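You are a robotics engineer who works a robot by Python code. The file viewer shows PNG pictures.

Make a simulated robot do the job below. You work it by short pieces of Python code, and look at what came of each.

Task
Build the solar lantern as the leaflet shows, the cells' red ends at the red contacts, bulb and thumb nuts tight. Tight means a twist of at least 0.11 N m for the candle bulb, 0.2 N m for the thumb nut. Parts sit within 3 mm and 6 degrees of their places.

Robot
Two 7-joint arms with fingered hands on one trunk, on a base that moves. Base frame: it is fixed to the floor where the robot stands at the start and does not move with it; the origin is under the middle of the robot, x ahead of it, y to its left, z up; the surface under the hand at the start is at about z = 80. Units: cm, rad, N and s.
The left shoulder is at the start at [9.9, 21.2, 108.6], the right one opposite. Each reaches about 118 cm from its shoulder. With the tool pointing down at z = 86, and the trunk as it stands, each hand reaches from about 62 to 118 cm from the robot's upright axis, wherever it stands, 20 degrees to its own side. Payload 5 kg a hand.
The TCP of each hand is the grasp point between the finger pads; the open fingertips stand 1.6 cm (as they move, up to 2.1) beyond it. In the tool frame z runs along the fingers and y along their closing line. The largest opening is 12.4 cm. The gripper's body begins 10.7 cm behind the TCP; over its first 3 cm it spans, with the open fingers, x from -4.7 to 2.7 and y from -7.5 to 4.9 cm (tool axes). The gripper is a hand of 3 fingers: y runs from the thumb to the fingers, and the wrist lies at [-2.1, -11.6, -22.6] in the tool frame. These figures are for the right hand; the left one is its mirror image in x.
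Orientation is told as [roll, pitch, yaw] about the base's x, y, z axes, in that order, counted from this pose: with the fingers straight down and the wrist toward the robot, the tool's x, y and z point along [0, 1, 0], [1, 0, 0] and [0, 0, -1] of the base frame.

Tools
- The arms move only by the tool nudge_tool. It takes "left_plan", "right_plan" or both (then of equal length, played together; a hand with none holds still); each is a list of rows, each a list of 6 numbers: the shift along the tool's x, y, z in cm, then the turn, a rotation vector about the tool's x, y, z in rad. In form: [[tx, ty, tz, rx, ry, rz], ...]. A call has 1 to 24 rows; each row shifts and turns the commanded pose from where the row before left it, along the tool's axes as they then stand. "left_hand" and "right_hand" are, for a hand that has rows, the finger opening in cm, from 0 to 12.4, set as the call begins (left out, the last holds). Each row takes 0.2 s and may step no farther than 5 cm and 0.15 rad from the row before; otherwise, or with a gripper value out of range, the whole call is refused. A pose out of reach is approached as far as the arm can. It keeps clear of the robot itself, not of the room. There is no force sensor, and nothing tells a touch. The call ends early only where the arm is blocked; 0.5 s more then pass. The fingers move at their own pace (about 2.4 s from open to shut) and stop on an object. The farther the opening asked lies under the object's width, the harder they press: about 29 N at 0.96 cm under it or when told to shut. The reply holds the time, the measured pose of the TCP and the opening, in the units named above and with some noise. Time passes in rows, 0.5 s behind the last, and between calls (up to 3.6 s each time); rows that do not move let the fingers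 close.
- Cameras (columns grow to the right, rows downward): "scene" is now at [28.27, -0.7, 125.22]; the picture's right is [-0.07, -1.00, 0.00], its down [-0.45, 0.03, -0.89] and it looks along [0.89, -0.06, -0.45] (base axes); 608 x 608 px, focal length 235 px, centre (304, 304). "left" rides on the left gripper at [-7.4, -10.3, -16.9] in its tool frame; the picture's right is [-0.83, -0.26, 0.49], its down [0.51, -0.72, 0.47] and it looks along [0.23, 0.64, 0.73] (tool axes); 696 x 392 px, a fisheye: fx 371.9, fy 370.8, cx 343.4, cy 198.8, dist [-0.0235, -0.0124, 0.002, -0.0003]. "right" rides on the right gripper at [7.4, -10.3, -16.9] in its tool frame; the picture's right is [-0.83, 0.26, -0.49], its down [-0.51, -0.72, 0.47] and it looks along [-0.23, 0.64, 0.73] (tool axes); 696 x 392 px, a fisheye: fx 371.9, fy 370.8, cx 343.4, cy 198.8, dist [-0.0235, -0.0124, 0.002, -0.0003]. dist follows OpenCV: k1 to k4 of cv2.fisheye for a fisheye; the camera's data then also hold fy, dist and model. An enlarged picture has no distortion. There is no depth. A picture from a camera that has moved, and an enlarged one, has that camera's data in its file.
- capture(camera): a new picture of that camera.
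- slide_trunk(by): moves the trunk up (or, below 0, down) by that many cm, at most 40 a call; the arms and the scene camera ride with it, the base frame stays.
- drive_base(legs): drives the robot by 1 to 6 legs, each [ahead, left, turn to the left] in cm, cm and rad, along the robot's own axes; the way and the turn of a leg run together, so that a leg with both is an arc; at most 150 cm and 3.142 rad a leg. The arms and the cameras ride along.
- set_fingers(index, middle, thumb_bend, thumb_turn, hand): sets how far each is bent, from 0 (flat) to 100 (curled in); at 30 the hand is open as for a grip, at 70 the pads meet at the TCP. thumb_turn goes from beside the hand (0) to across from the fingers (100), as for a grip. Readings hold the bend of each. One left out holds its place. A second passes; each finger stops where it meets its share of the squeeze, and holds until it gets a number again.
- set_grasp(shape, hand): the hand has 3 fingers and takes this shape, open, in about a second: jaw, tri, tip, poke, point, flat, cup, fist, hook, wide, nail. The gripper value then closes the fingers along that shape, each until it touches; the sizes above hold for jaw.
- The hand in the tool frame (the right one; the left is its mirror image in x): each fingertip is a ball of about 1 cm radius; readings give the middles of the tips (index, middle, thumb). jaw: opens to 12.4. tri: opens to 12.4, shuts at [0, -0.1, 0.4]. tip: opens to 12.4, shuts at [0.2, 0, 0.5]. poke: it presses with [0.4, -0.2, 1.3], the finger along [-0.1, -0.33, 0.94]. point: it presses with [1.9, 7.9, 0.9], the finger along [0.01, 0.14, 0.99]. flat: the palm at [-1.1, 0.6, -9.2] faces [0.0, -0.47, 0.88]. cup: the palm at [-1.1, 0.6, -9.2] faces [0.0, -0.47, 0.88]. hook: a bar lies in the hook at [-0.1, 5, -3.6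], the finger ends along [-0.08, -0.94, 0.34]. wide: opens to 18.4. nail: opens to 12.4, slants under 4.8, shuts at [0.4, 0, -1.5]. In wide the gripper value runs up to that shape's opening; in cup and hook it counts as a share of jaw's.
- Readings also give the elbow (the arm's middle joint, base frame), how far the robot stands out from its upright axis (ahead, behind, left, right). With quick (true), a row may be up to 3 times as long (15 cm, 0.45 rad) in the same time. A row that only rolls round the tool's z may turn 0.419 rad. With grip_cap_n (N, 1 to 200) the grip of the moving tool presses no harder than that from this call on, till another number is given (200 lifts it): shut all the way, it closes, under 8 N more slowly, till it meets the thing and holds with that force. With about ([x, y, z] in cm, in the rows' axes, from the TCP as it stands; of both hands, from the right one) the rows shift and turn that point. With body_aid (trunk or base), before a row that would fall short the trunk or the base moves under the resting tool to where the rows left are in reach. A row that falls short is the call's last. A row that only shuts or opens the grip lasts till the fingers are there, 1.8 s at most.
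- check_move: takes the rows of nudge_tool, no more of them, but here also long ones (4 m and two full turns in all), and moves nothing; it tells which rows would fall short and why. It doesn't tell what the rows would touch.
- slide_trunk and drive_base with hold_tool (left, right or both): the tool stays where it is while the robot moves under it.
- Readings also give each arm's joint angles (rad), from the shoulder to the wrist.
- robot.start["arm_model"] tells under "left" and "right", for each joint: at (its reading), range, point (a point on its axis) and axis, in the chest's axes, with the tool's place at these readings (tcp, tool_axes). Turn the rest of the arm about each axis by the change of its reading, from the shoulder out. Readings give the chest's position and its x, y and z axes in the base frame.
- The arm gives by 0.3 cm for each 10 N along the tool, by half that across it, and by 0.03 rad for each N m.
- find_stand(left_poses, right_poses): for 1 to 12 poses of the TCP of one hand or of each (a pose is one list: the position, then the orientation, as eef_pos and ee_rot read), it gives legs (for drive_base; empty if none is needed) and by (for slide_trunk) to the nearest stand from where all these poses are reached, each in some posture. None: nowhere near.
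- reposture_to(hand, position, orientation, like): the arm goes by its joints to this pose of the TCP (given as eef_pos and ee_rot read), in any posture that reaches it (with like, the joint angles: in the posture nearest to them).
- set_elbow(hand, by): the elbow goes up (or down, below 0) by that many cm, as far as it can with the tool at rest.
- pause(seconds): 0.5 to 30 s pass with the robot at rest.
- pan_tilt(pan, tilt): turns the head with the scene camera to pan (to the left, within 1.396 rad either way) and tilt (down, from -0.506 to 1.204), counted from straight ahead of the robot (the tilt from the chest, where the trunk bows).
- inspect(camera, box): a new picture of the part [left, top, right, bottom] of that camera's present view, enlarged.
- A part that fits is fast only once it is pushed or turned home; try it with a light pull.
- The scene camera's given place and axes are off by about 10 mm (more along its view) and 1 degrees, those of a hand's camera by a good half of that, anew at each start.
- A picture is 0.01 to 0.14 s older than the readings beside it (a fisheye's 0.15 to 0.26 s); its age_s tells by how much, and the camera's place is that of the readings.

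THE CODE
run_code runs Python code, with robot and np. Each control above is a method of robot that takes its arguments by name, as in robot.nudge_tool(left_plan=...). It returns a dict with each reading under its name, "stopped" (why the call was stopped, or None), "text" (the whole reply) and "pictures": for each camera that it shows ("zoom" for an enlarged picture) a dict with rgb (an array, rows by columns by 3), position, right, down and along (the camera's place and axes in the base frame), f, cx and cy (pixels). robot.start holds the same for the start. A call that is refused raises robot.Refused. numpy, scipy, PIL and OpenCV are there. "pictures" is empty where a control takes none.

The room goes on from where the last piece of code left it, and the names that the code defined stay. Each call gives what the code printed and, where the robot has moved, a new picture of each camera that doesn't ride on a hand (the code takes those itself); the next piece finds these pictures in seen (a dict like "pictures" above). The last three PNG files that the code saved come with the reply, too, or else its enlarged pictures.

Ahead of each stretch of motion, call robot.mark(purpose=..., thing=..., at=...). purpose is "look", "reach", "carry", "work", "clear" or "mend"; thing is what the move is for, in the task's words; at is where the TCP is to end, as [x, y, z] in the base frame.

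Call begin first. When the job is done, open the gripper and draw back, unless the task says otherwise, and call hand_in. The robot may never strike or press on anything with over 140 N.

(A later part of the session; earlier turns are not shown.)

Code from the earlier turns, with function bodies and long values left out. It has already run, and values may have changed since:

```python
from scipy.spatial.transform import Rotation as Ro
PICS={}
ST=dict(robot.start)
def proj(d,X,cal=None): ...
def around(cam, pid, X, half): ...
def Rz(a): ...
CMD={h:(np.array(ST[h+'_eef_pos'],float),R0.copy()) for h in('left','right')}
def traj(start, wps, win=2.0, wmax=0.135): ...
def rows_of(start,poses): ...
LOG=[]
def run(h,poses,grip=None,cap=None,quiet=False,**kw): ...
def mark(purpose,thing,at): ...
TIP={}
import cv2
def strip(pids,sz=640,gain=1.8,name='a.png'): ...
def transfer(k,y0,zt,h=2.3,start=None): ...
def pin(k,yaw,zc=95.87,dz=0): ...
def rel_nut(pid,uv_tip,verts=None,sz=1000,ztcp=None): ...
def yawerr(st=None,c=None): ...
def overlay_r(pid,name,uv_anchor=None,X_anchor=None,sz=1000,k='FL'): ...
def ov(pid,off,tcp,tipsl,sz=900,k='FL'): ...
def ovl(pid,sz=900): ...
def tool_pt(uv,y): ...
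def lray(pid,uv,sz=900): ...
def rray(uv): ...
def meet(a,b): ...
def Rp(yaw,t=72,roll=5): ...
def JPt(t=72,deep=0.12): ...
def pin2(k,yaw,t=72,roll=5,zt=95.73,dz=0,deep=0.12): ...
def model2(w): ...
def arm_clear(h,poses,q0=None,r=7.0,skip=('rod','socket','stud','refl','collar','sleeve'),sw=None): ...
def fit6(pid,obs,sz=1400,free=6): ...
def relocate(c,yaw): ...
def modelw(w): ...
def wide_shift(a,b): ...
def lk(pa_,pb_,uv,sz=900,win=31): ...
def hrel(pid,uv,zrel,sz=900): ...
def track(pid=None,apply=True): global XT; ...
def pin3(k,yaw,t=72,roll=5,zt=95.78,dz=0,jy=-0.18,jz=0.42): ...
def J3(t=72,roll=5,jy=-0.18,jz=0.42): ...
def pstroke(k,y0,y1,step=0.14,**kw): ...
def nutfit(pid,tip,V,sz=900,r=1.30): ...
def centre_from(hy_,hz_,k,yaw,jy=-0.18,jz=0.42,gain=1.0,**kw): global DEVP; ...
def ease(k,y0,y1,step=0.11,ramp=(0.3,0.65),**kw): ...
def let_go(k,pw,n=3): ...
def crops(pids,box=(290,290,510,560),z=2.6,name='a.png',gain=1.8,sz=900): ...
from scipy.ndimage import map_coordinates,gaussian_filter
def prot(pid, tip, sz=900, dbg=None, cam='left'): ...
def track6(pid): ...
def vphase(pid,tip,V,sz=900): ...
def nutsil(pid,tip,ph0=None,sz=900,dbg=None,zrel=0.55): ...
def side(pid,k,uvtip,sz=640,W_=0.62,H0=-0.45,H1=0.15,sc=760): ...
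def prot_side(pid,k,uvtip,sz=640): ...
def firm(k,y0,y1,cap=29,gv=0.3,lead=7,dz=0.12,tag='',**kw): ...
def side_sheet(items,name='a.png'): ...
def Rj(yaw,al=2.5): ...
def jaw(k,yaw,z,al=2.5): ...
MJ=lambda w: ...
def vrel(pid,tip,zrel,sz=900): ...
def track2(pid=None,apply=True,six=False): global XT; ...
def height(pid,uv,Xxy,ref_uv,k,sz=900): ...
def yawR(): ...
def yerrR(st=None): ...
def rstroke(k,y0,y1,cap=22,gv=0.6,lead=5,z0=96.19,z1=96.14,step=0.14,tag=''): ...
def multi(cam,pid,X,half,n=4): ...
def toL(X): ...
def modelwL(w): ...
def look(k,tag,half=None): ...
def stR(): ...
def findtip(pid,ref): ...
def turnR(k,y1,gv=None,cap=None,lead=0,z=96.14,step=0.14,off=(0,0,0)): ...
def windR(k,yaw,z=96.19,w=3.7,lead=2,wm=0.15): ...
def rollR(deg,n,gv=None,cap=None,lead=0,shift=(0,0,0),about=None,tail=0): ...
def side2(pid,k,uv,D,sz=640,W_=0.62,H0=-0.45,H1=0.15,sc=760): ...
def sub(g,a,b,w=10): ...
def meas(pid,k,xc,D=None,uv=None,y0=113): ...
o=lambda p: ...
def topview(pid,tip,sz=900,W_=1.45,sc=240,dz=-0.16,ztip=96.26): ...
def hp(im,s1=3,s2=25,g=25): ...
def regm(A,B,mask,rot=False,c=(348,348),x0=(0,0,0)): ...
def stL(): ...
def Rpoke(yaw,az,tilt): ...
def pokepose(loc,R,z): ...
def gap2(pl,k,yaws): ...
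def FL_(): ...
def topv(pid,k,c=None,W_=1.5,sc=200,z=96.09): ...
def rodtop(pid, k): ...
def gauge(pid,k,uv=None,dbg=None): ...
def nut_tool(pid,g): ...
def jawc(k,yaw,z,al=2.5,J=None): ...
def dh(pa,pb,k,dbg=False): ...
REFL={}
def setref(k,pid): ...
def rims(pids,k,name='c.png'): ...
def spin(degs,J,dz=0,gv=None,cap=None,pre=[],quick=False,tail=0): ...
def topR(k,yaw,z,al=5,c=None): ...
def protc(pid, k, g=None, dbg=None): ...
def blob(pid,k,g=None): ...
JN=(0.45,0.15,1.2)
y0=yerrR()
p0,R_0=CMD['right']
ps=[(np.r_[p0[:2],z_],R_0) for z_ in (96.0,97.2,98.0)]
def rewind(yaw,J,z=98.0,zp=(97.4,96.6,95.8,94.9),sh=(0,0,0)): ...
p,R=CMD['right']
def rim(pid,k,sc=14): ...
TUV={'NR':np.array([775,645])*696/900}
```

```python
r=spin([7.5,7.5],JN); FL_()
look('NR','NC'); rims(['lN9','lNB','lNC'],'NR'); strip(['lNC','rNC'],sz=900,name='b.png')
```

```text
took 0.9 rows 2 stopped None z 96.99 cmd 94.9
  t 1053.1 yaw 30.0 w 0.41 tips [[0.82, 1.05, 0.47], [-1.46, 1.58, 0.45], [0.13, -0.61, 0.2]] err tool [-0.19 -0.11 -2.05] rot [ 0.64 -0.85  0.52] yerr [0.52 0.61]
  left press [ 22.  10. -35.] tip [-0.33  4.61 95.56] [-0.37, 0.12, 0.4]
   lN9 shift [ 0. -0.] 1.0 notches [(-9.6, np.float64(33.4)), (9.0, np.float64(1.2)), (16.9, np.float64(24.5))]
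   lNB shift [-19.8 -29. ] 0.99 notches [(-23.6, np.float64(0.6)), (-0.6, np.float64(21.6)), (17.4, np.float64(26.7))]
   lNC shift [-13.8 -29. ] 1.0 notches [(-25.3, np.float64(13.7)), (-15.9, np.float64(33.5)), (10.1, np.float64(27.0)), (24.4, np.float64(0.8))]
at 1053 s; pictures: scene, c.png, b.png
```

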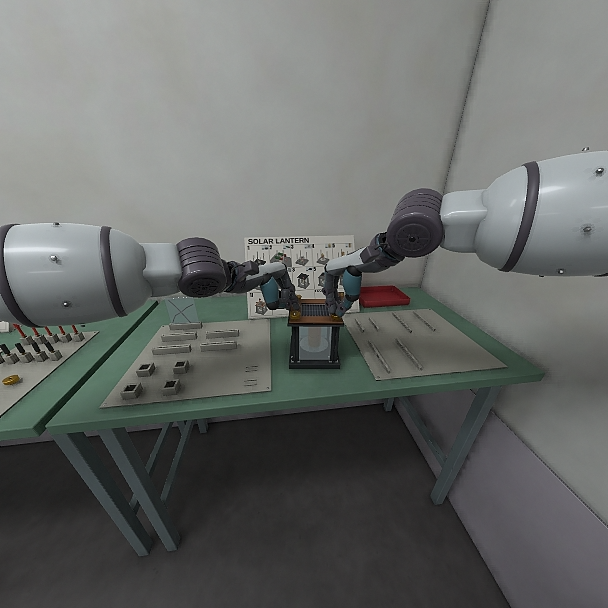

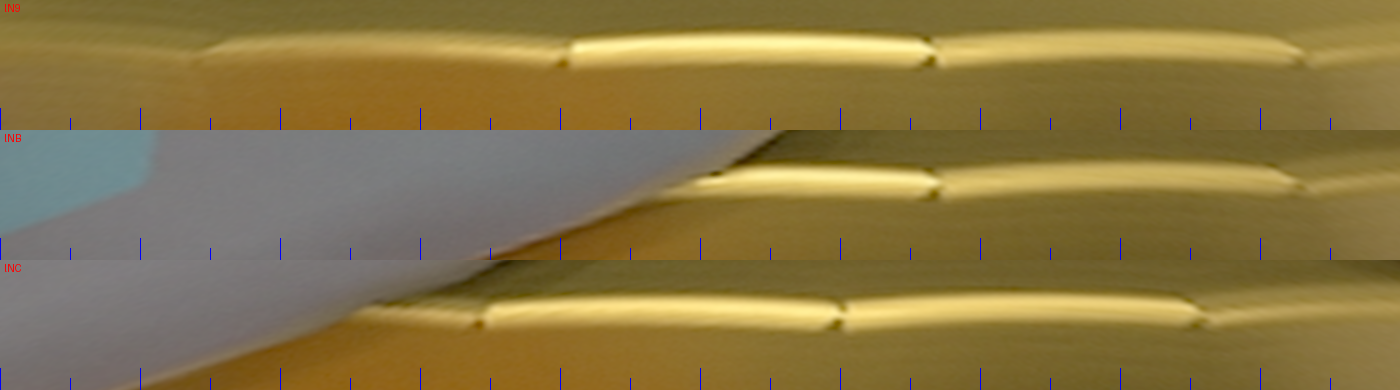

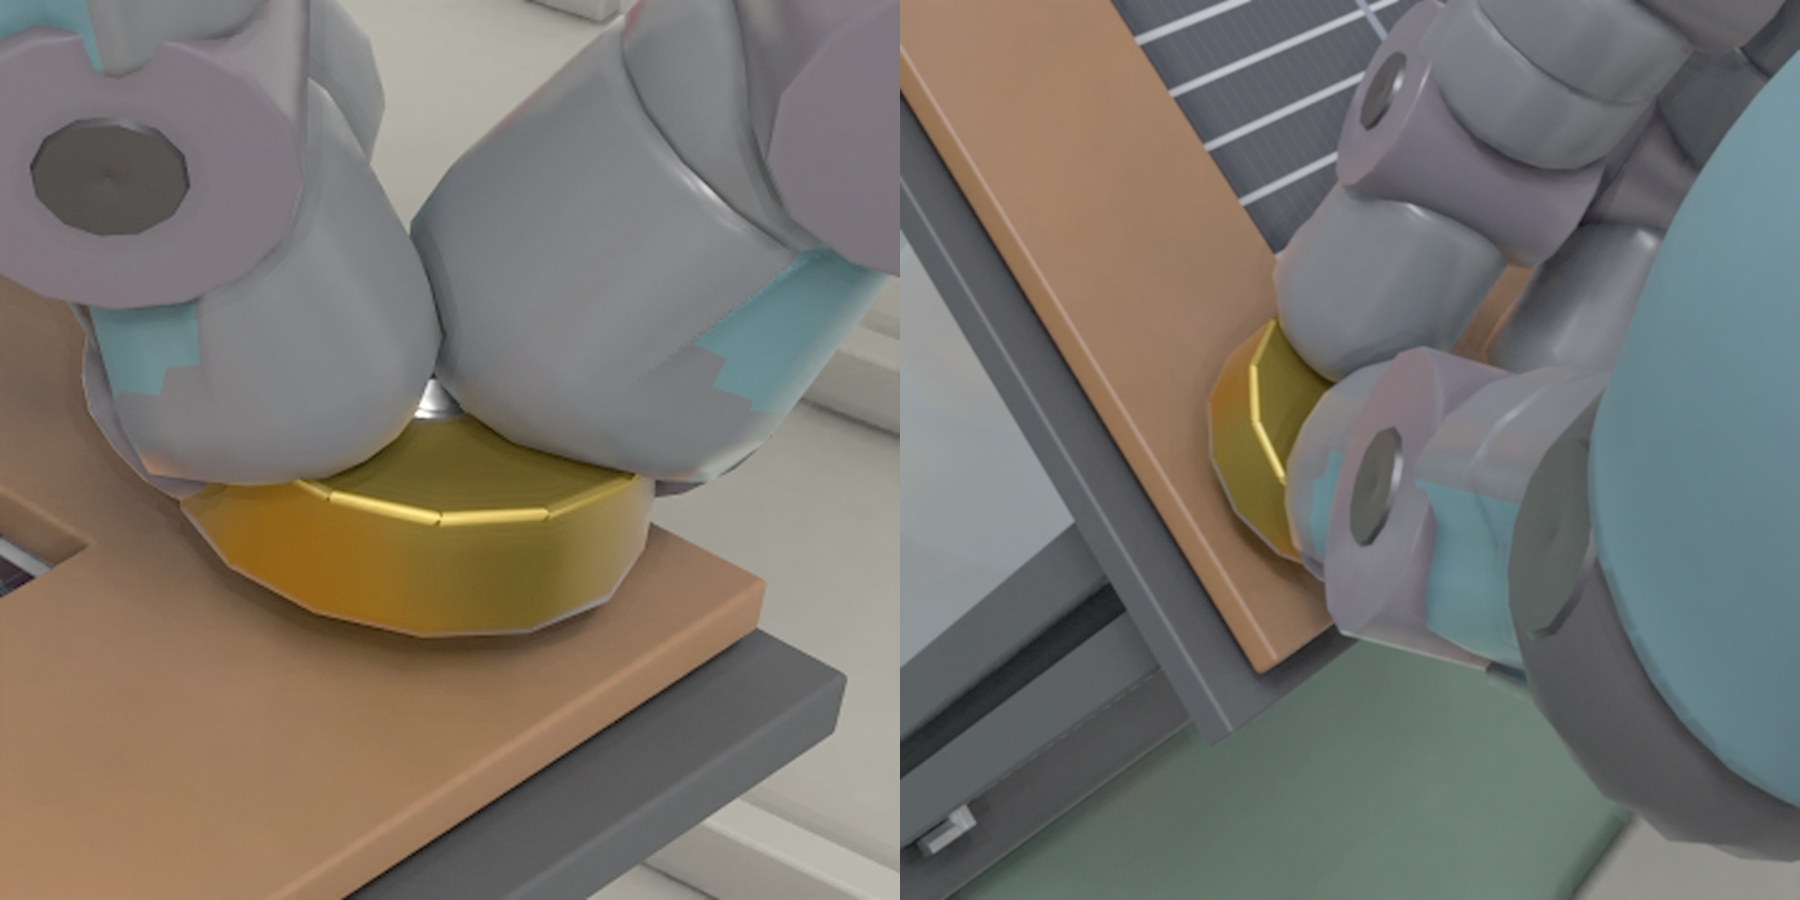

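```python
r=spin([5,5],JN); FL_()
look('NR','ND'); y0=yerrR(); p0,R_0=CMD['right']
ps=[(np.r_[p0[:2],z_],R_0) for z_ in (96.0,97.2,98.2)]
mark('clear','thumb nut',ps[-1][0]); run('right',ps,quiet=True); stR(); FL_(); print('spring-back',(y0-yerrR()).round(2),'-> Nm',((y0-yerrR())/1.72).round(2))
look('NR','NE'); rims(['lN9','lNC','lND','lNE'],'NR'); strip(['lND','lNE'],sz=900,name='b.png'); blob('lNE','NR')
```

```text
took 1.1 rows 2 stopped None z 97.09 cmd 94.9
  t 1054.2 yaw 20.0 w 0.44 tips [[0.92, 1.11, 0.48], [-1.46, 1.58, 0.45], [0.11, -0.66, 0.26]] err tool [-0.22 -0.   -2.13] rot [ 0.47 -1.06  0.36] yerr [0.36 0.45]
  left press [ 22.   8. -34.] tip [-0.34  4.64 95.56] [-0.37, 0.12, 0.4]
  t 1055.9 yaw 20.0 w 0.44 tips [[0.92, 1.07, 0.47], [-1.46, 1.58, 0.45], [0.0, -0.63, 0.24]] err tool [-0.22  0.03  0.  ] rot [ 0.   -0.36  0.03] yerr [0.03 0.1 ]
  left press [ -3.  -7. -28.] tip [ 0.07  4.81 95.57] [-0.45, 0.2, 0.37]
spring-back [0.33 0.35] -> Nm [0.19 0.2 ]
   lN9 shift [ 0. -0.] 1.0 notches [(-9.6, np.float64(33.4)), (9.0, np.float64(1.2)), (16.9, np.float64(24.5))]
   lNC shift [-13.8 -29. ] 1.0 notches [(-25.3, np.float64(13.7)), (-15.9, np.float64(33.5)), (10.1, np.float64(27.0)), (24.4, np.float64(0.8))]
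   lND shift [-10.3 -29.4] 0.99 notches [(-26.5, np.float64(15.7)), (-9.7, np.float64(6.2)), (-1.0, np.float64(31.5)), (25.1, np.float64(29.7))]
   lNE shift [-22.8   0. ] 0.99 notches [(-14.6, np.float64(5.2)), (-4.2, np.float64(39.3)), (14.4, np.float64(0.9)), (22.6, np.float64(29.5))]
  lNE ph 14.4 cot 1.375 outline 0.1960  near r 0.363  blob 0.1869
at 1056 s; pictures: scene, c.png, b.png
```

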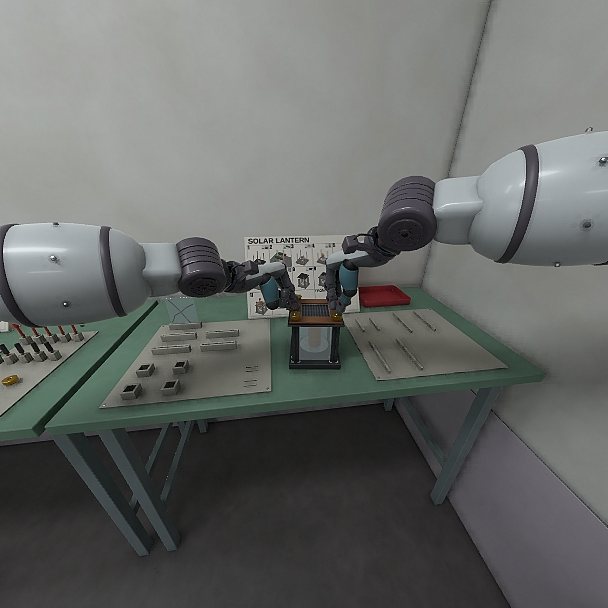

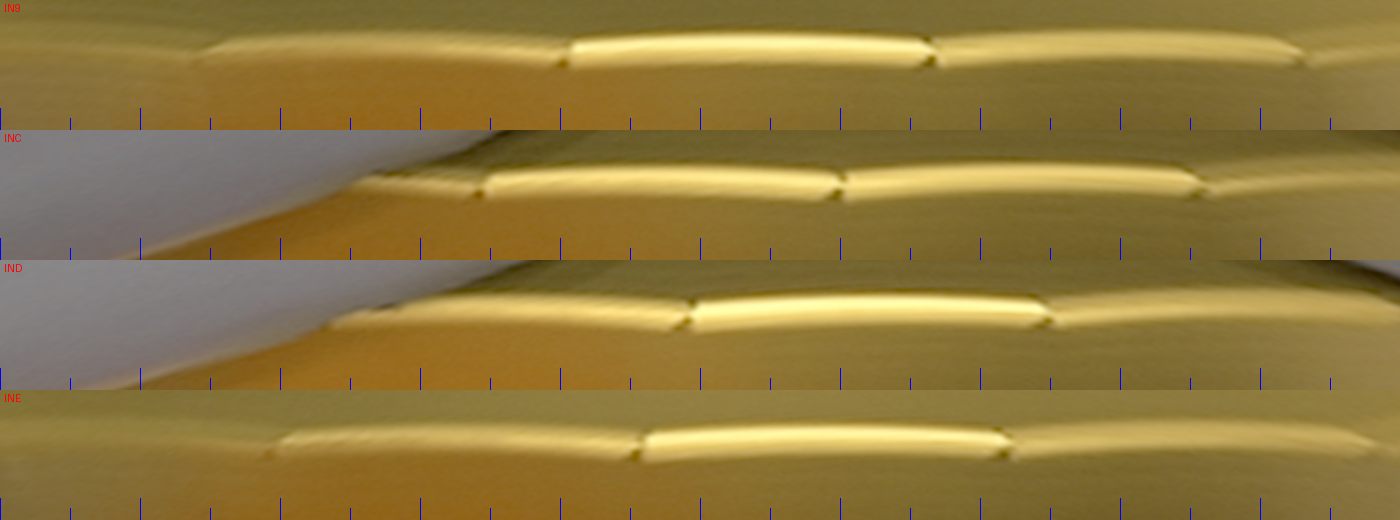

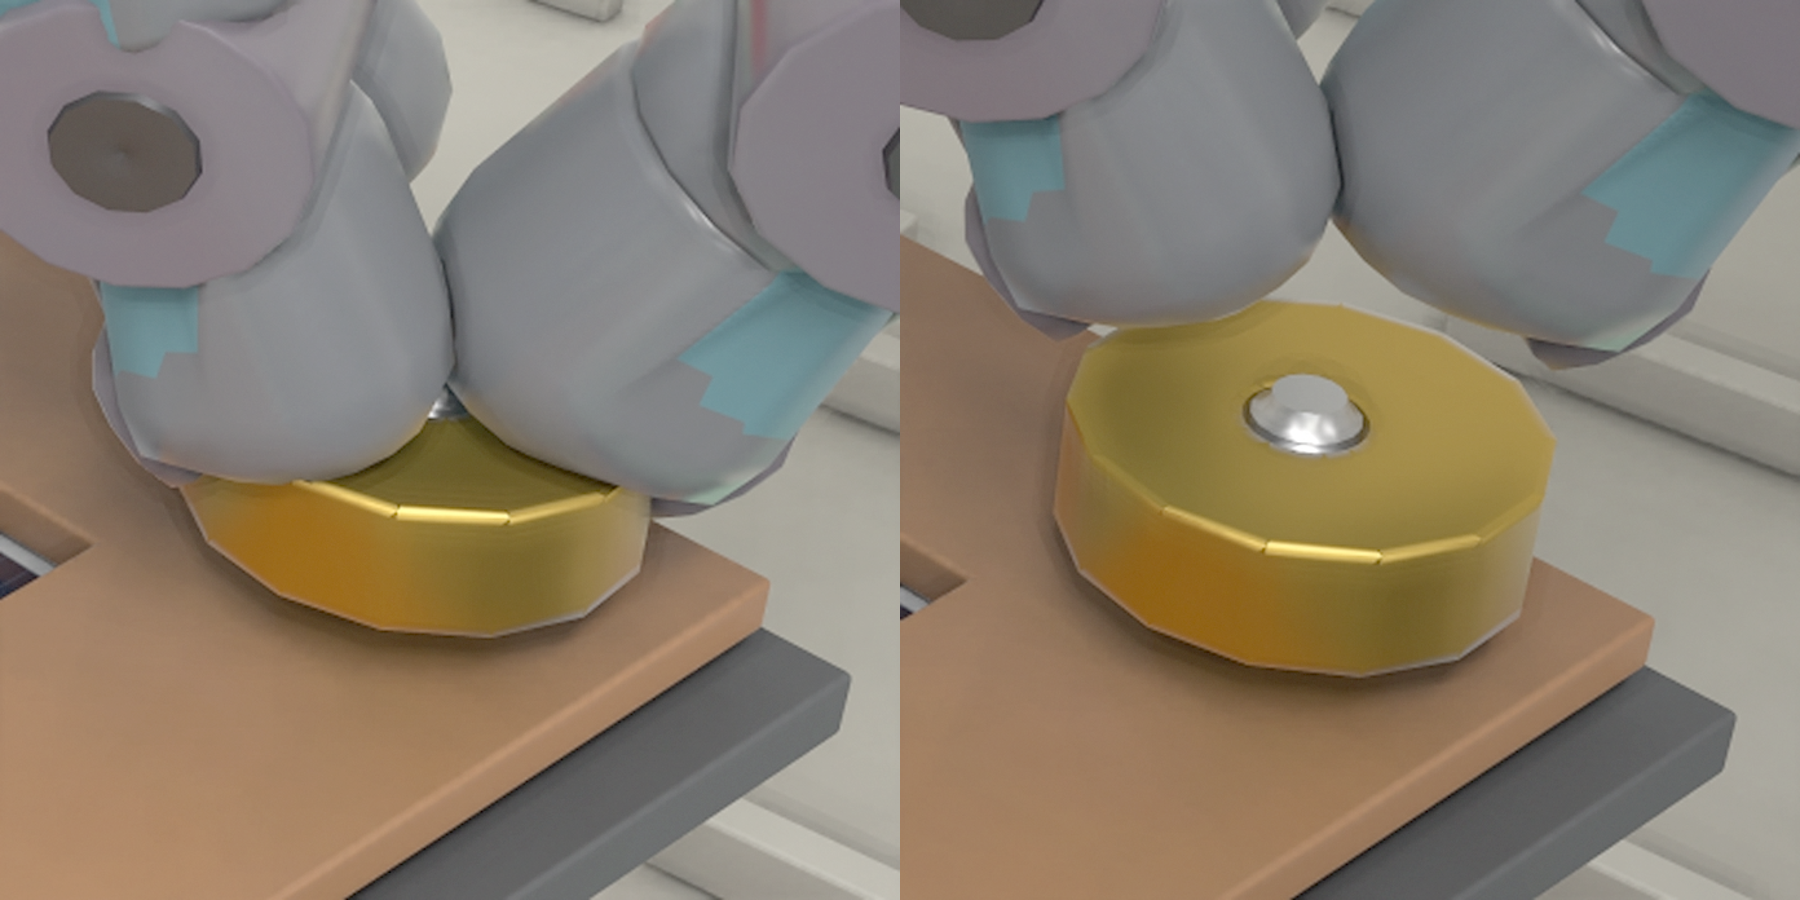

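```python
rewind(62,JN)
r=spin([6,8,8,8,8],JN); look('NR','NF')
r=spin([7,7],JN); look('NR','NG'); FL_()
rims(['lNE','lNF','lNG'],'NR'); strip(['lNF','lNG'],sz=900,name='b.png')
```

```text
z 96.99
  t 1058.2 yaw 62.0 w 0.43 tips [[0.84, 0.99, 0.45], [-1.46, 1.58, 0.45], [0.05, -0.8, 0.21]] err tool [-0.09 -0.02 -2.  ] rot [ 0.39 -0.68  0.14] yerr [0.14 0.13]
  took 1.5 rows 5 stopped None z 96.93 cmd 94.9
  t 1059.7 yaw 24.0 w 0.39 tips [[0.84, 0.99, 0.45], [-1.46, 1.58, 0.45], [-0.08, -0.62, 0.16]] err tool [ 0.01 -0.01 -1.92] rot [ 0.54 -0.63  0.31] yerr [0.31 0.31]
  took 0.9 rows 2 stopped None z 96.98 cmd 94.9
  t 1060.6 yaw 10.0 w 0.4 tips [[0.83, 1.04, 0.54], [-1.46, 1.58, 0.45], [0.01, -0.58, 0.2]] err tool [-0.18 -0.01 -2.12] rot [ 0.57 -1.36  0.46] yerr [0.46 0.47]
  left press [ 36.   4. -30.] tip [-0.56  4.6  95.52] [-0.46, 0.14, 0.42]
   lNE shift [-22.8   0. ] 0.99 notches [(-14.6, np.float64(5.2)), (-4.2, np.float64(39.3)), (14.4, np.float64(0.9)), (22.6, np.float64(29.5))]
   lNF shift [-8.3 -2.1] 0.99 notches [(-17.3, np.float64(16.9)), (-0.6, np.float64(21.9)), (8.9, np.float64(0.5)), (25.4, np.float64(36.1))]
   lNG shift [-3.4 -9.7] 0.99 notches [(-24.8, np.float64(25.7)), (-12.6, np.float64(4.8)), (0.8, np.float64(27.8)), (17.4, np.float64(0.7)), (26.6, np.float64(34.3))]
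at 1061 s; pictures: scene, c.png, b.png
```

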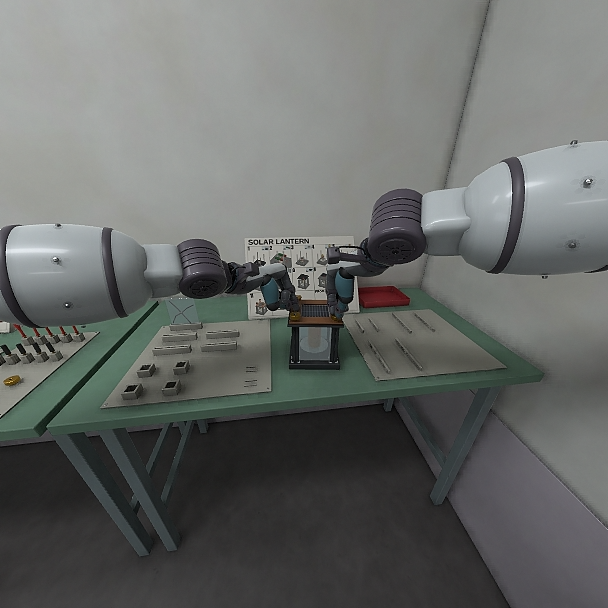

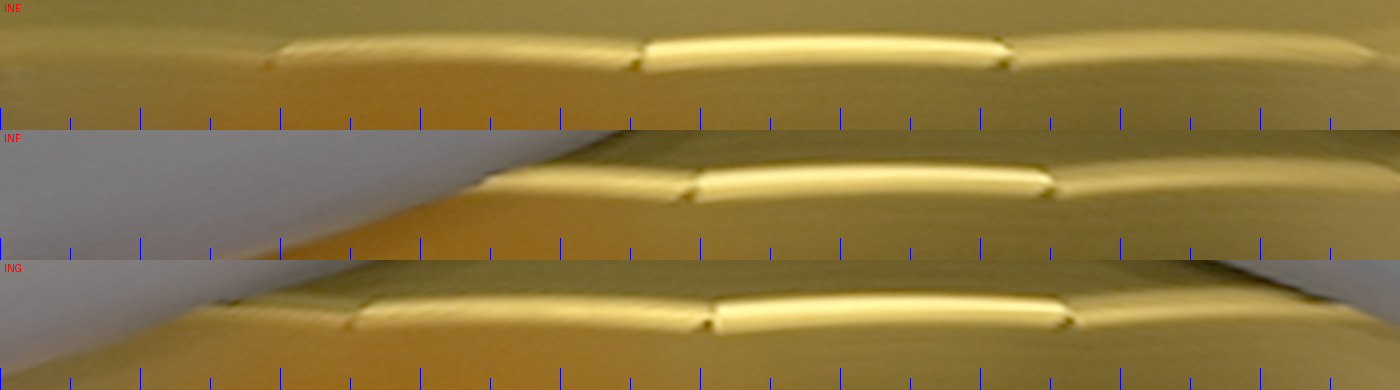

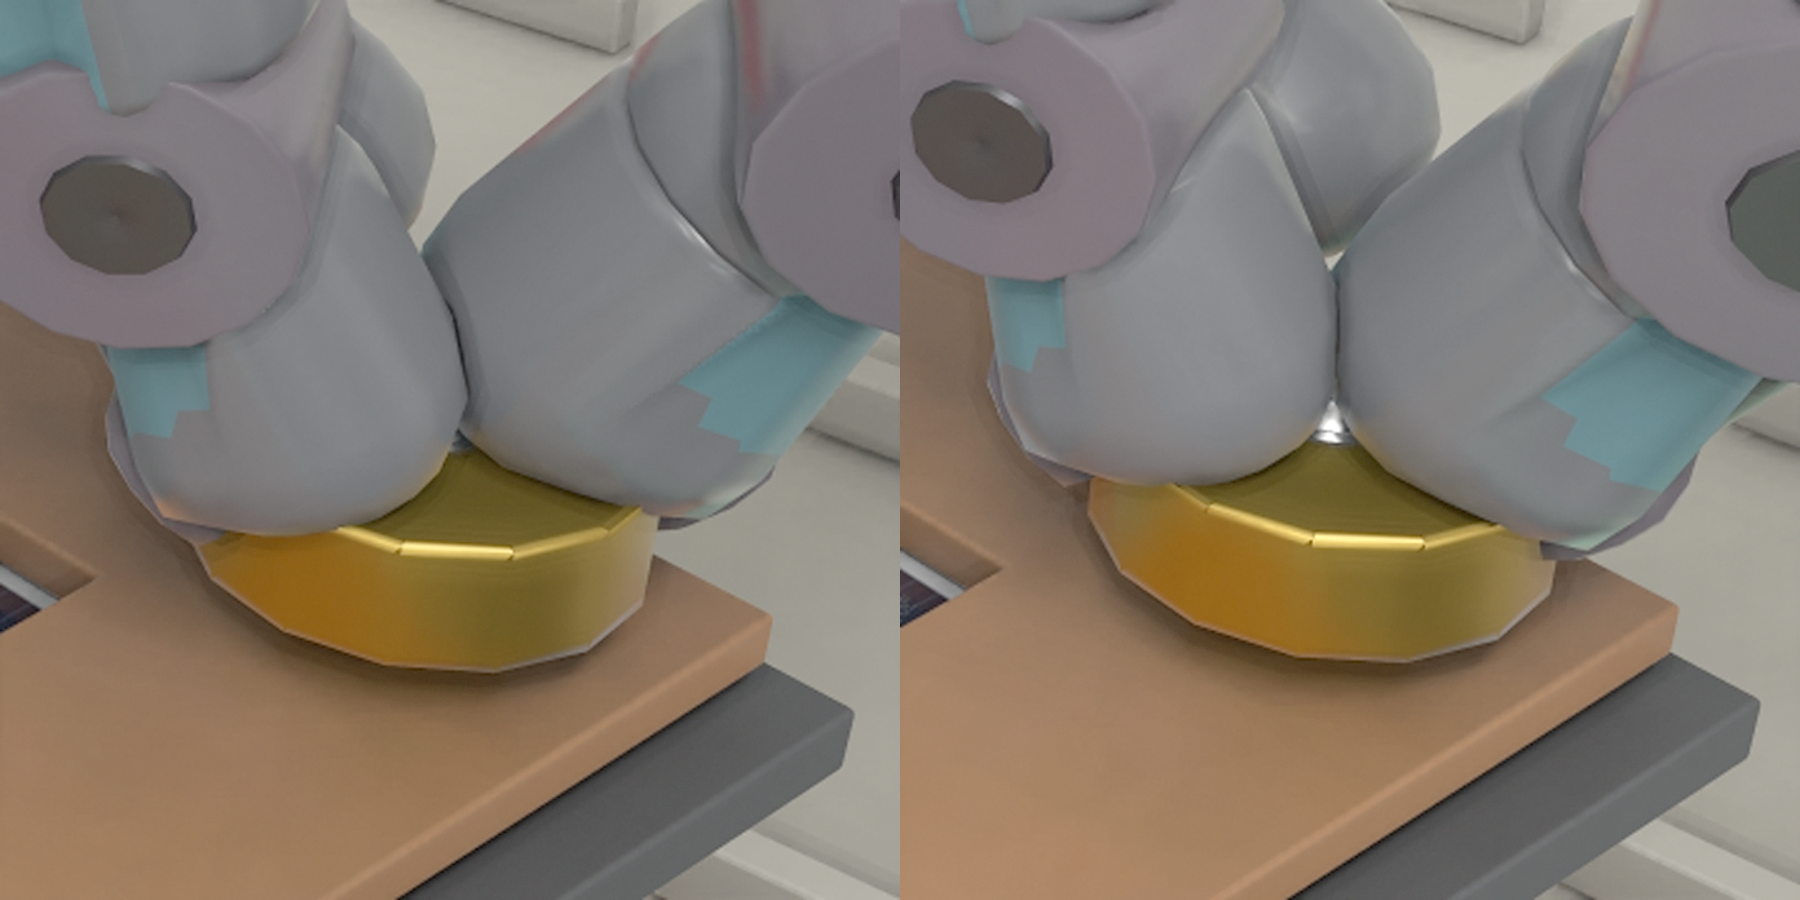

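```python
def liftoff(z=98.2):
    y0=yerrR(); p0,R_0=CMD['right']
    ps=[(np.r_[p0[:2],z_],R_0) for z_ in (96.0,97.2,z)]
    mark('clear','thumb nut',ps[-1][0]); run('right',ps,quiet=True); stR(); FL_(); print('spring-back',(y0-yerrR()).round(2),'-> Nm',((y0-yerrR())/1.72).round(2))
liftoff()
look('NR','NH'); rims(['lNE','lNF','lNG','lNH'],'NR'); blob('lNE','NR'); blob('lNH','NR')
for i in range(2): around('left','lNH%d'%i,np.array([*TIP['NR'][:2],95.9]),31+2*i); blob('lNH%d'%i,'NR')
strip(['lNE','lNH'],sz=900,name='b.png')
```

```text
t 1061.7 yaw 10.0 w 0.43 tips [[0.89, 1.13, 0.63], [-1.46, 1.58, 0.45], [0.1, -0.58, 0.3]] err tool [-0.01  0.03 -0.07] rot [-0.05 -0.32  0.01] yerr [0.01 0.02]
  left press [  5.  -8. -28.] tip [-0.1   4.81 95.52] [-0.46, 0.14, 0.42]
spring-back [0.45 0.45] -> Nm [0.26 0.26]
   lNE shift [-22.8   0. ] 0.99 notches [(-14.6, np.float64(5.2)), (-4.2, np.float64(39.3)), (14.4, np.float64(0.9)), (22.6, np.float64(29.5))]
   lNF shift [-8.3 -2.1] 0.99 notches [(-17.3, np.float64(16.9)), (-0.6, np.float64(21.9)), (8.9, np.float64(0.5)), (25.4, np.float64(36.1))]
   lNG shift [-3.4 -9.7] 0.99 notches [(-24.8, np.float64(25.7)), (-12.6, np.float64(4.8)), (0.8, np.float64(27.8)), (17.4, np.float64(0.7)), (26.6, np.float64(34.3))]
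   lNH shift [-3.8  5.1] 0.99 notches [(-2.9, np.float64(34.6)), (11.9, np.float64(1.0)), (23.6, np.float64(36.9))]
  lNE ph 14.4 cot 1.375 outline 0.1960  near r 0.363  blob 0.1869
  lNH ph 14.4 cot 1.379 outline 0.2108  near r 0.359  blob 0.1995
  lNH0 ph 15.5 cot 1.379 outline 0.2074  near r 0.364  blob 0.1994
  lNH1 ph 12.2 cot 1.379 outline 0.2066  near r 0.365  blob 0.1992
at 1062 s; pictures: scene, c.png, b.png
```

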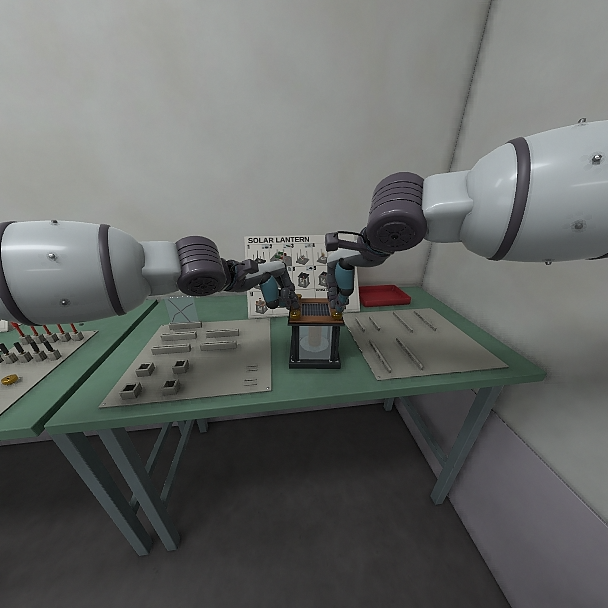

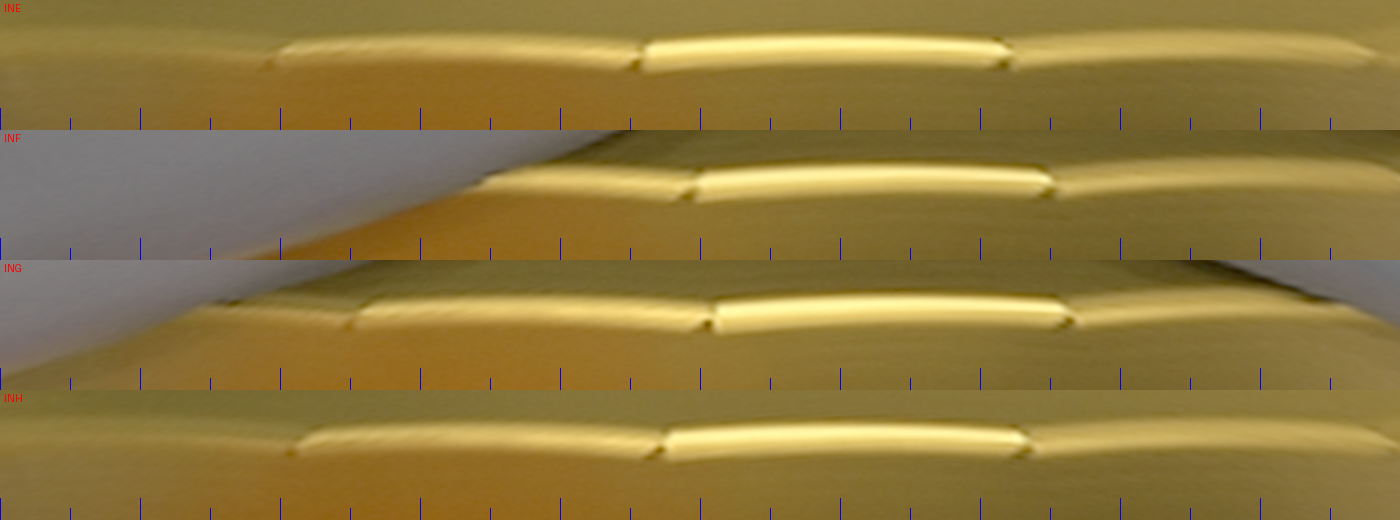

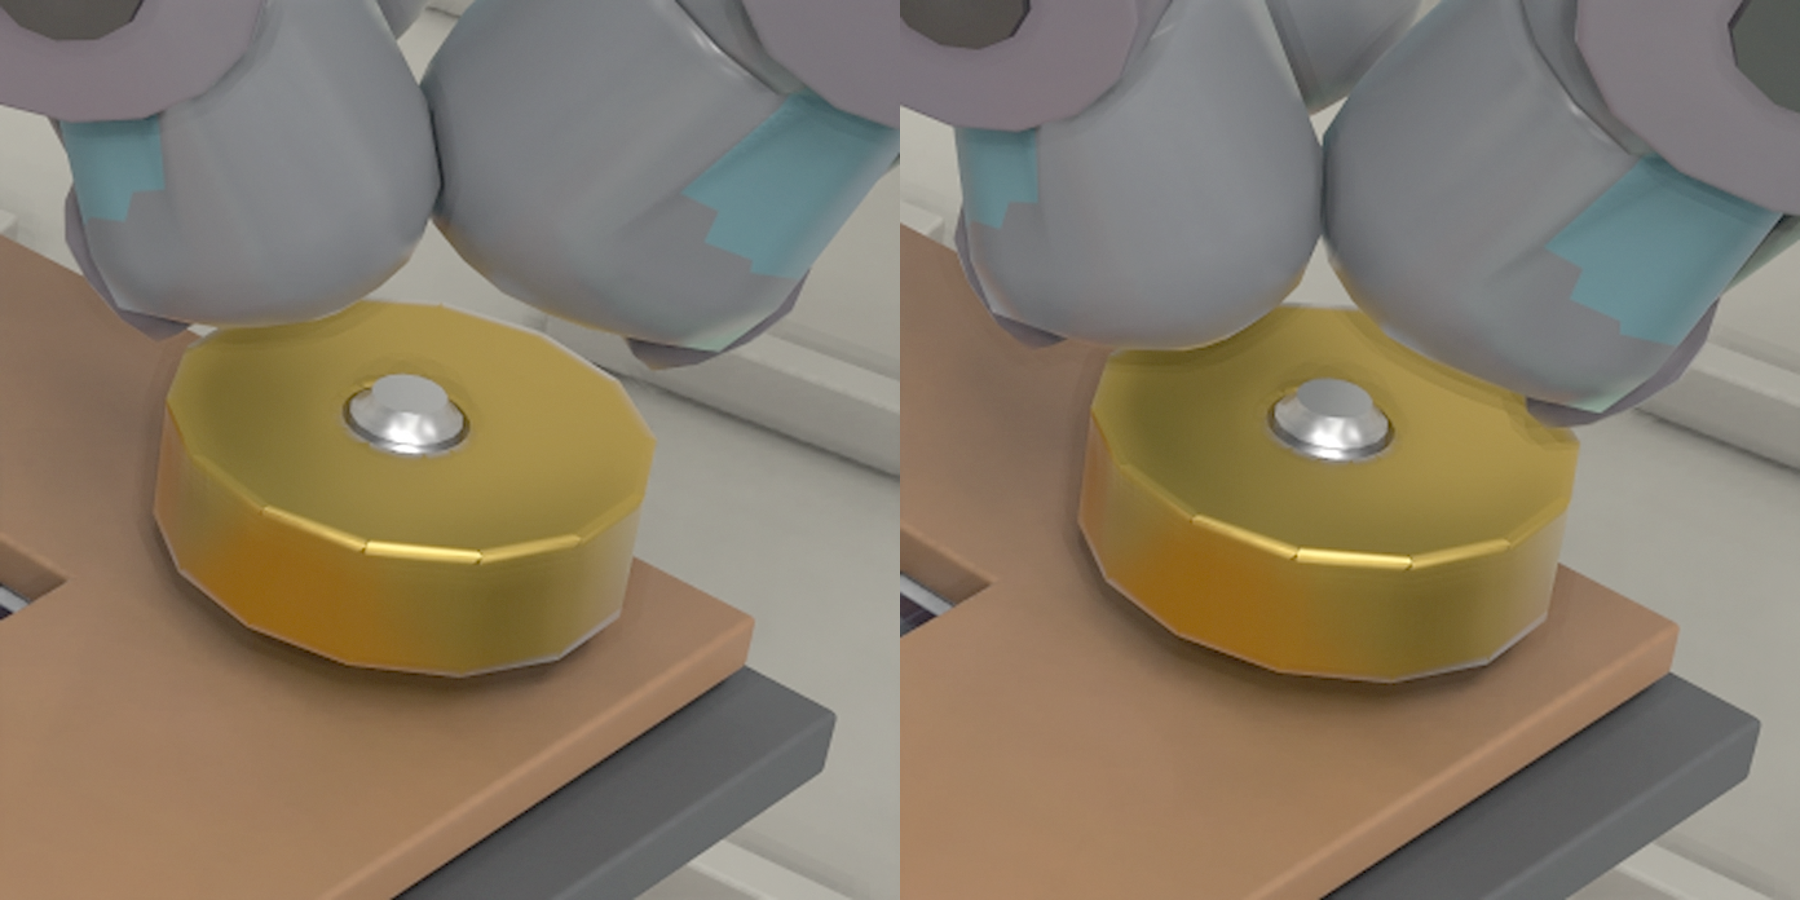

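```python
for h,c,s in LOG[-40:]:
    if h=='right': print(s['time_s'],'errz %.2f'%(s['right_eef_pos'][2]-c[0][2]),s['chest position'],s['chest axes'][0],'centre',(c[0]+c[1]@np.array(JN))[:2].round(2))
look('FR','F0'); gF=gauge('lF0','FR'); blob('lF0','FR',gF); gN=gauge('lNH','NR'); print(gF['c'],gN['c'])
```

```text
990.2 errz 0.21 [8.76, 0.04, 107.18] [0.7941, -0.0001, -0.6077] centre [ 85.55 -11.95]
992.6 errz 0.22 [8.69, 0.13, 107.84] [0.7971, -0.0001, -0.6038] centre [ 85.7  -11.97]
995.0 errz -0.06 [8.74, 0.12, 107.84] [0.7968, -0.0003, -0.6042] centre [ 85.74 -12.23]
997.0 errz 0.11 [8.67, 0.09, 107.79] [0.797, -0.0001, -0.604] centre [ 85.91 -12.3 ]
999.1 errz -0.01 [8.75, 0.1, 107.8] [0.7965, -0.0003, -0.6046] centre [ 85.3  -12.65]
1008.6 errz 0.10 [8.41, 0.08, 108.36] [0.8007, -0.0004, -0.5991] centre [ 84.99 -12.92]
1011.3 errz 1.27 [8.42, 0.04, 108.45] [0.8021, 0.0, -0.5972] centre [ 85.58 -12.49]
1012.2 errz 1.15 [8.37, 0.03, 108.29] [0.8012, -0.0003, -0.5984] centre [ 85.81 -12.45]
1014.7 errz 0.03 [8.37, 0.08, 108.38] [0.8008, -0.0003, -0.599] centre [ 84.98 -13.03]
1015.8 errz 1.18 [8.34, 0.07, 108.4] [0.8022, -0.0005, -0.597] centre [ 85.03 -13.16]
1016.9 errz 1.83 [8.29, 0.04, 108.39] [0.8026, -0.0003, -0.5966] centre [ 85.63 -13.11]
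1017.9 errz 2.33 [8.1, 0.09, 108.48] [0.803, -0.0002, -0.596] centre [ 85.65 -13.06]
1018.6 errz 2.26 [8.12, -0.12, 108.53] [0.8037, -0.0001, -0.595] centre [ 85.69 -13.02]
1019.4 errz 2.27 [8.11, -0.1, 108.52] [0.8038, -0.0004, -0.5949] centre [ 85.73 -12.99]
1020.5 errz 2.19 [8.11, -0.12, 108.52] [0.8037, -0.0001, -0.595] centre [ 85.83 -12.96]
1022.0 errz 2.25 [8.07, 0.06, 108.31] [0.8017, -0.0005, -0.5977] centre [ 85.87 -13.15]
1025.3 errz 0.17 [8.42, 0.11, 108.29] [0.801, -0.0005, -0.5986] centre [ 85.61 -13.24]
1037.9 errz 0.14 [8.59, 0.05, 108.06] [0.7993, -0.0004, -0.6009] centre [ 75.61 -12.69]
1039.3 errz 1.45 [8.31, -0.1, 108.1] [0.8005, -0.0003, -0.5993] centre [ 75.69 -12.48]
1040.1 errz -0.02 [8.46, 0.06, 108.02] [0.7993, 0.0001, -0.6009] centre [ 75.69 -12.48]
1043.7 errz 1.57 [8.28, -0.0, 108.06] [0.8007, -0.0004, -0.5991] centre [ 75.81 -12.45]
1044.7 errz 2.19 [8.09, -0.04, 108.4] [0.8028, -0.0003, -0.5963] centre [ 75.81 -12.45]
1045.4 errz 2.20 [8.08, -0.0, 108.38] [0.8028, -0.0004, -0.5963] centre [ 75.81 -12.45]
1046.2 errz 2.19 [8.16, 0.03, 108.51] [0.8034, -0.0004, -0.5955] centre [ 75.81 -12.45]
1047.3 errz 2.12 [8.16, 0.09, 108.51] [0.803, -0.0004, -0.596] centre [ 75.89 -12.53]
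1048.4 errz 0.13 [8.45, 0.19, 108.28] [0.8009, -0.0002, -0.5987] centre [ 75.89 -12.53]
1051.3 errz 2.15 [8.12, 0.06, 108.19] [0.8016, -0.0004, -0.5978] centre [ 75.81 -12.45]
1052.2 errz 2.20 [8.07, 0.0, 108.22] [0.802, -0.0004, -0.5973] centre [ 75.81 -12.45]
1053.1 errz 2.09 [8.08, -0.02, 108.22] [0.8019, -0.0002, -0.5974] centre [ 75.81 -12.45]
1054.2 errz 2.19 [8.15, 0.05, 108.4] [0.8028, -0.0003, -0.5962] centre [ 75.81 -12.45]
1055.9 errz -0.03 [8.45, 0.08, 108.32] [0.8009, -0.0003, -0.5988] centre [ 75.81 -12.45]
1058.2 errz 2.09 [8.11, 0.04, 108.34] [0.8028, -0.0004, -0.5962] centre [ 75.81 -12.45]
1059.7 errz 2.03 [8.06, 0.07, 108.39] [0.8032, -0.0003, -0.5957] centre [ 75.81 -12.45]
1060.6 errz 2.08 [8.03, 0.06, 108.55] [0.8033, -0.0003, -0.5955] centre [ 75.81 -12.45]
1061.7 errz -0.05 [8.5, 0.15, 108.11] [0.7998, -0.0003, -0.6003] centre [ 75.81 -12.45]
  lF0 ph 16.5 cot 1.872 outline 0.1970  near r 0.360  blob 0.1890
[ 85.569 -13.297] [ 75.664 -12.608]
at 1062 s; pictures: 3193_zoom.png, 3195_zoom.png
```

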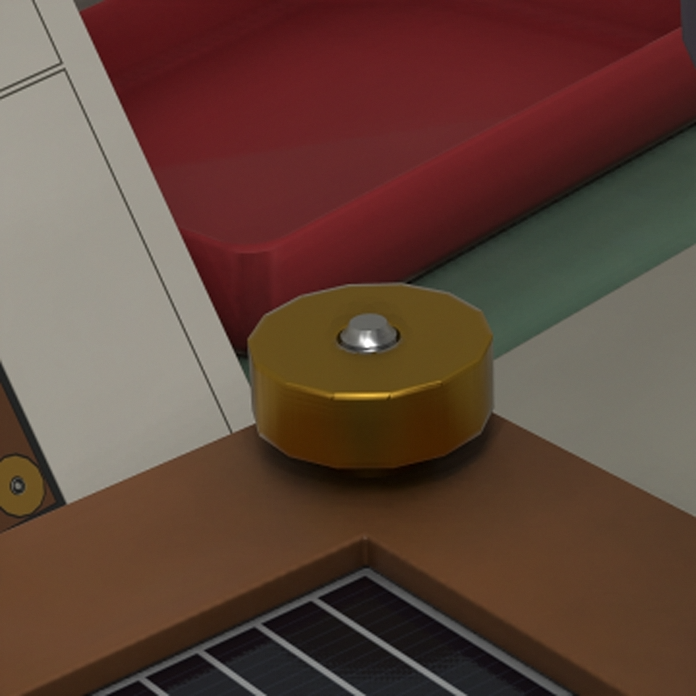

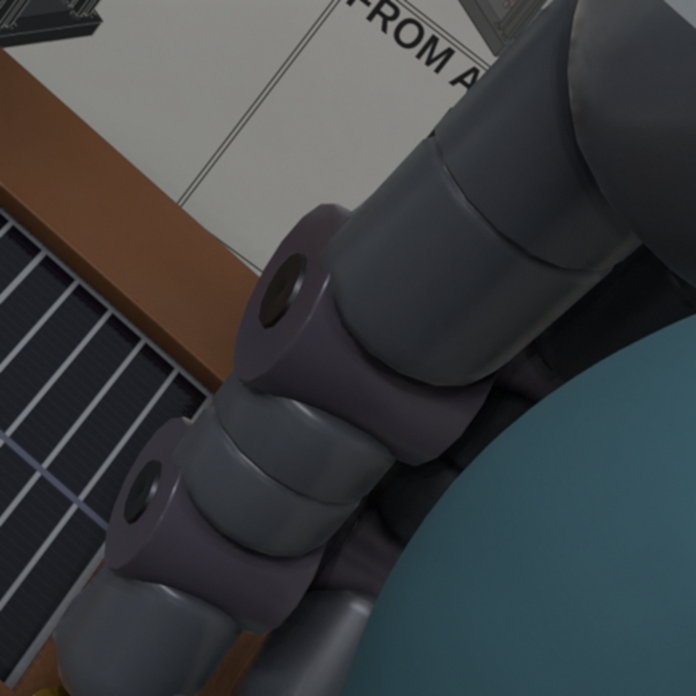

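```python
setref('FR','lF0'); TUV['FR']=np.array([366,548.])
def goto_press(c,yaw,J=JN,zp=(97.4,96.6,95.8,94.9),zt=98.6,extra=[],stop=False):
    J=np.array(J); R=Rj(yaw,5); pe=np.r_[np.array(c)-(R@J)[:2],98.1]; p0,R_0=CMD['right']
    mid=np.r_[((p0+pe)/2)[:2],zt]; Rm=(Ro.from_matrix(R_0)*Ro.from_rotvec(0.5*(Ro.from_matrix(R_0).inv()*Ro.from_matrix(R)).as_rotvec())).as_matrix()
    ps=traj(CMD['right'],extra+[(mid,Rm,2.2,0.145),(pe,R,2.2,0.145)],win=1.5)
    if not stop: ps+=[(np.r_[pe[:2],z_],R) for z_ in zp]
    r=robot.check_move(right_plan=rows_of(CMD['right'],ps)); print(r['text'][:100]); assert 'every row' in r['text']
    mark('reach','thumb nut',[*pe[:2],97.1 if not stop else 98.1]); run('right',ps,quiet=True); print('  z',ST['right_eef_pos'][2],ST['chest position']); stR()
goto_press((85.76,-13.04),62)
look('FR','F1'); rims(['lF0','lF1'],'FR'); strip(['lF1','rF1'],sz=900,name='b.png')
```

```text
every row is in reach
right fingertips at the last pose, as now bent (base frame): [[85.9, -12.1, 94
  z 97.11 [8.16, 0.11, 108.08]
  t 1064.6 yaw 62.0 w 0.7 tips [[0.89, 1.13, 0.63], [-1.46, 1.58, 0.45], [-0.01, -0.92, 0.28]] err tool [ 0.11  0.13 -2.21] rot [ 0.35 -0.66  0.01] yerr [0.01 0.01]
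   lF0 shift [-0. -0.] 1.0 notches [(-16.9, np.float64(13.7)), (9.4, np.float64(14.3)), (27.1, np.float64(5.7))]
   lF1 shift [-17.1 -11.4] 0.98 notches [(-8.1, np.float64(27.0)), (8.4, np.float64(22.3)), (19.1, np.float64(6.1))]
at 1065 s; pictures: scene, c.png, b.png
```

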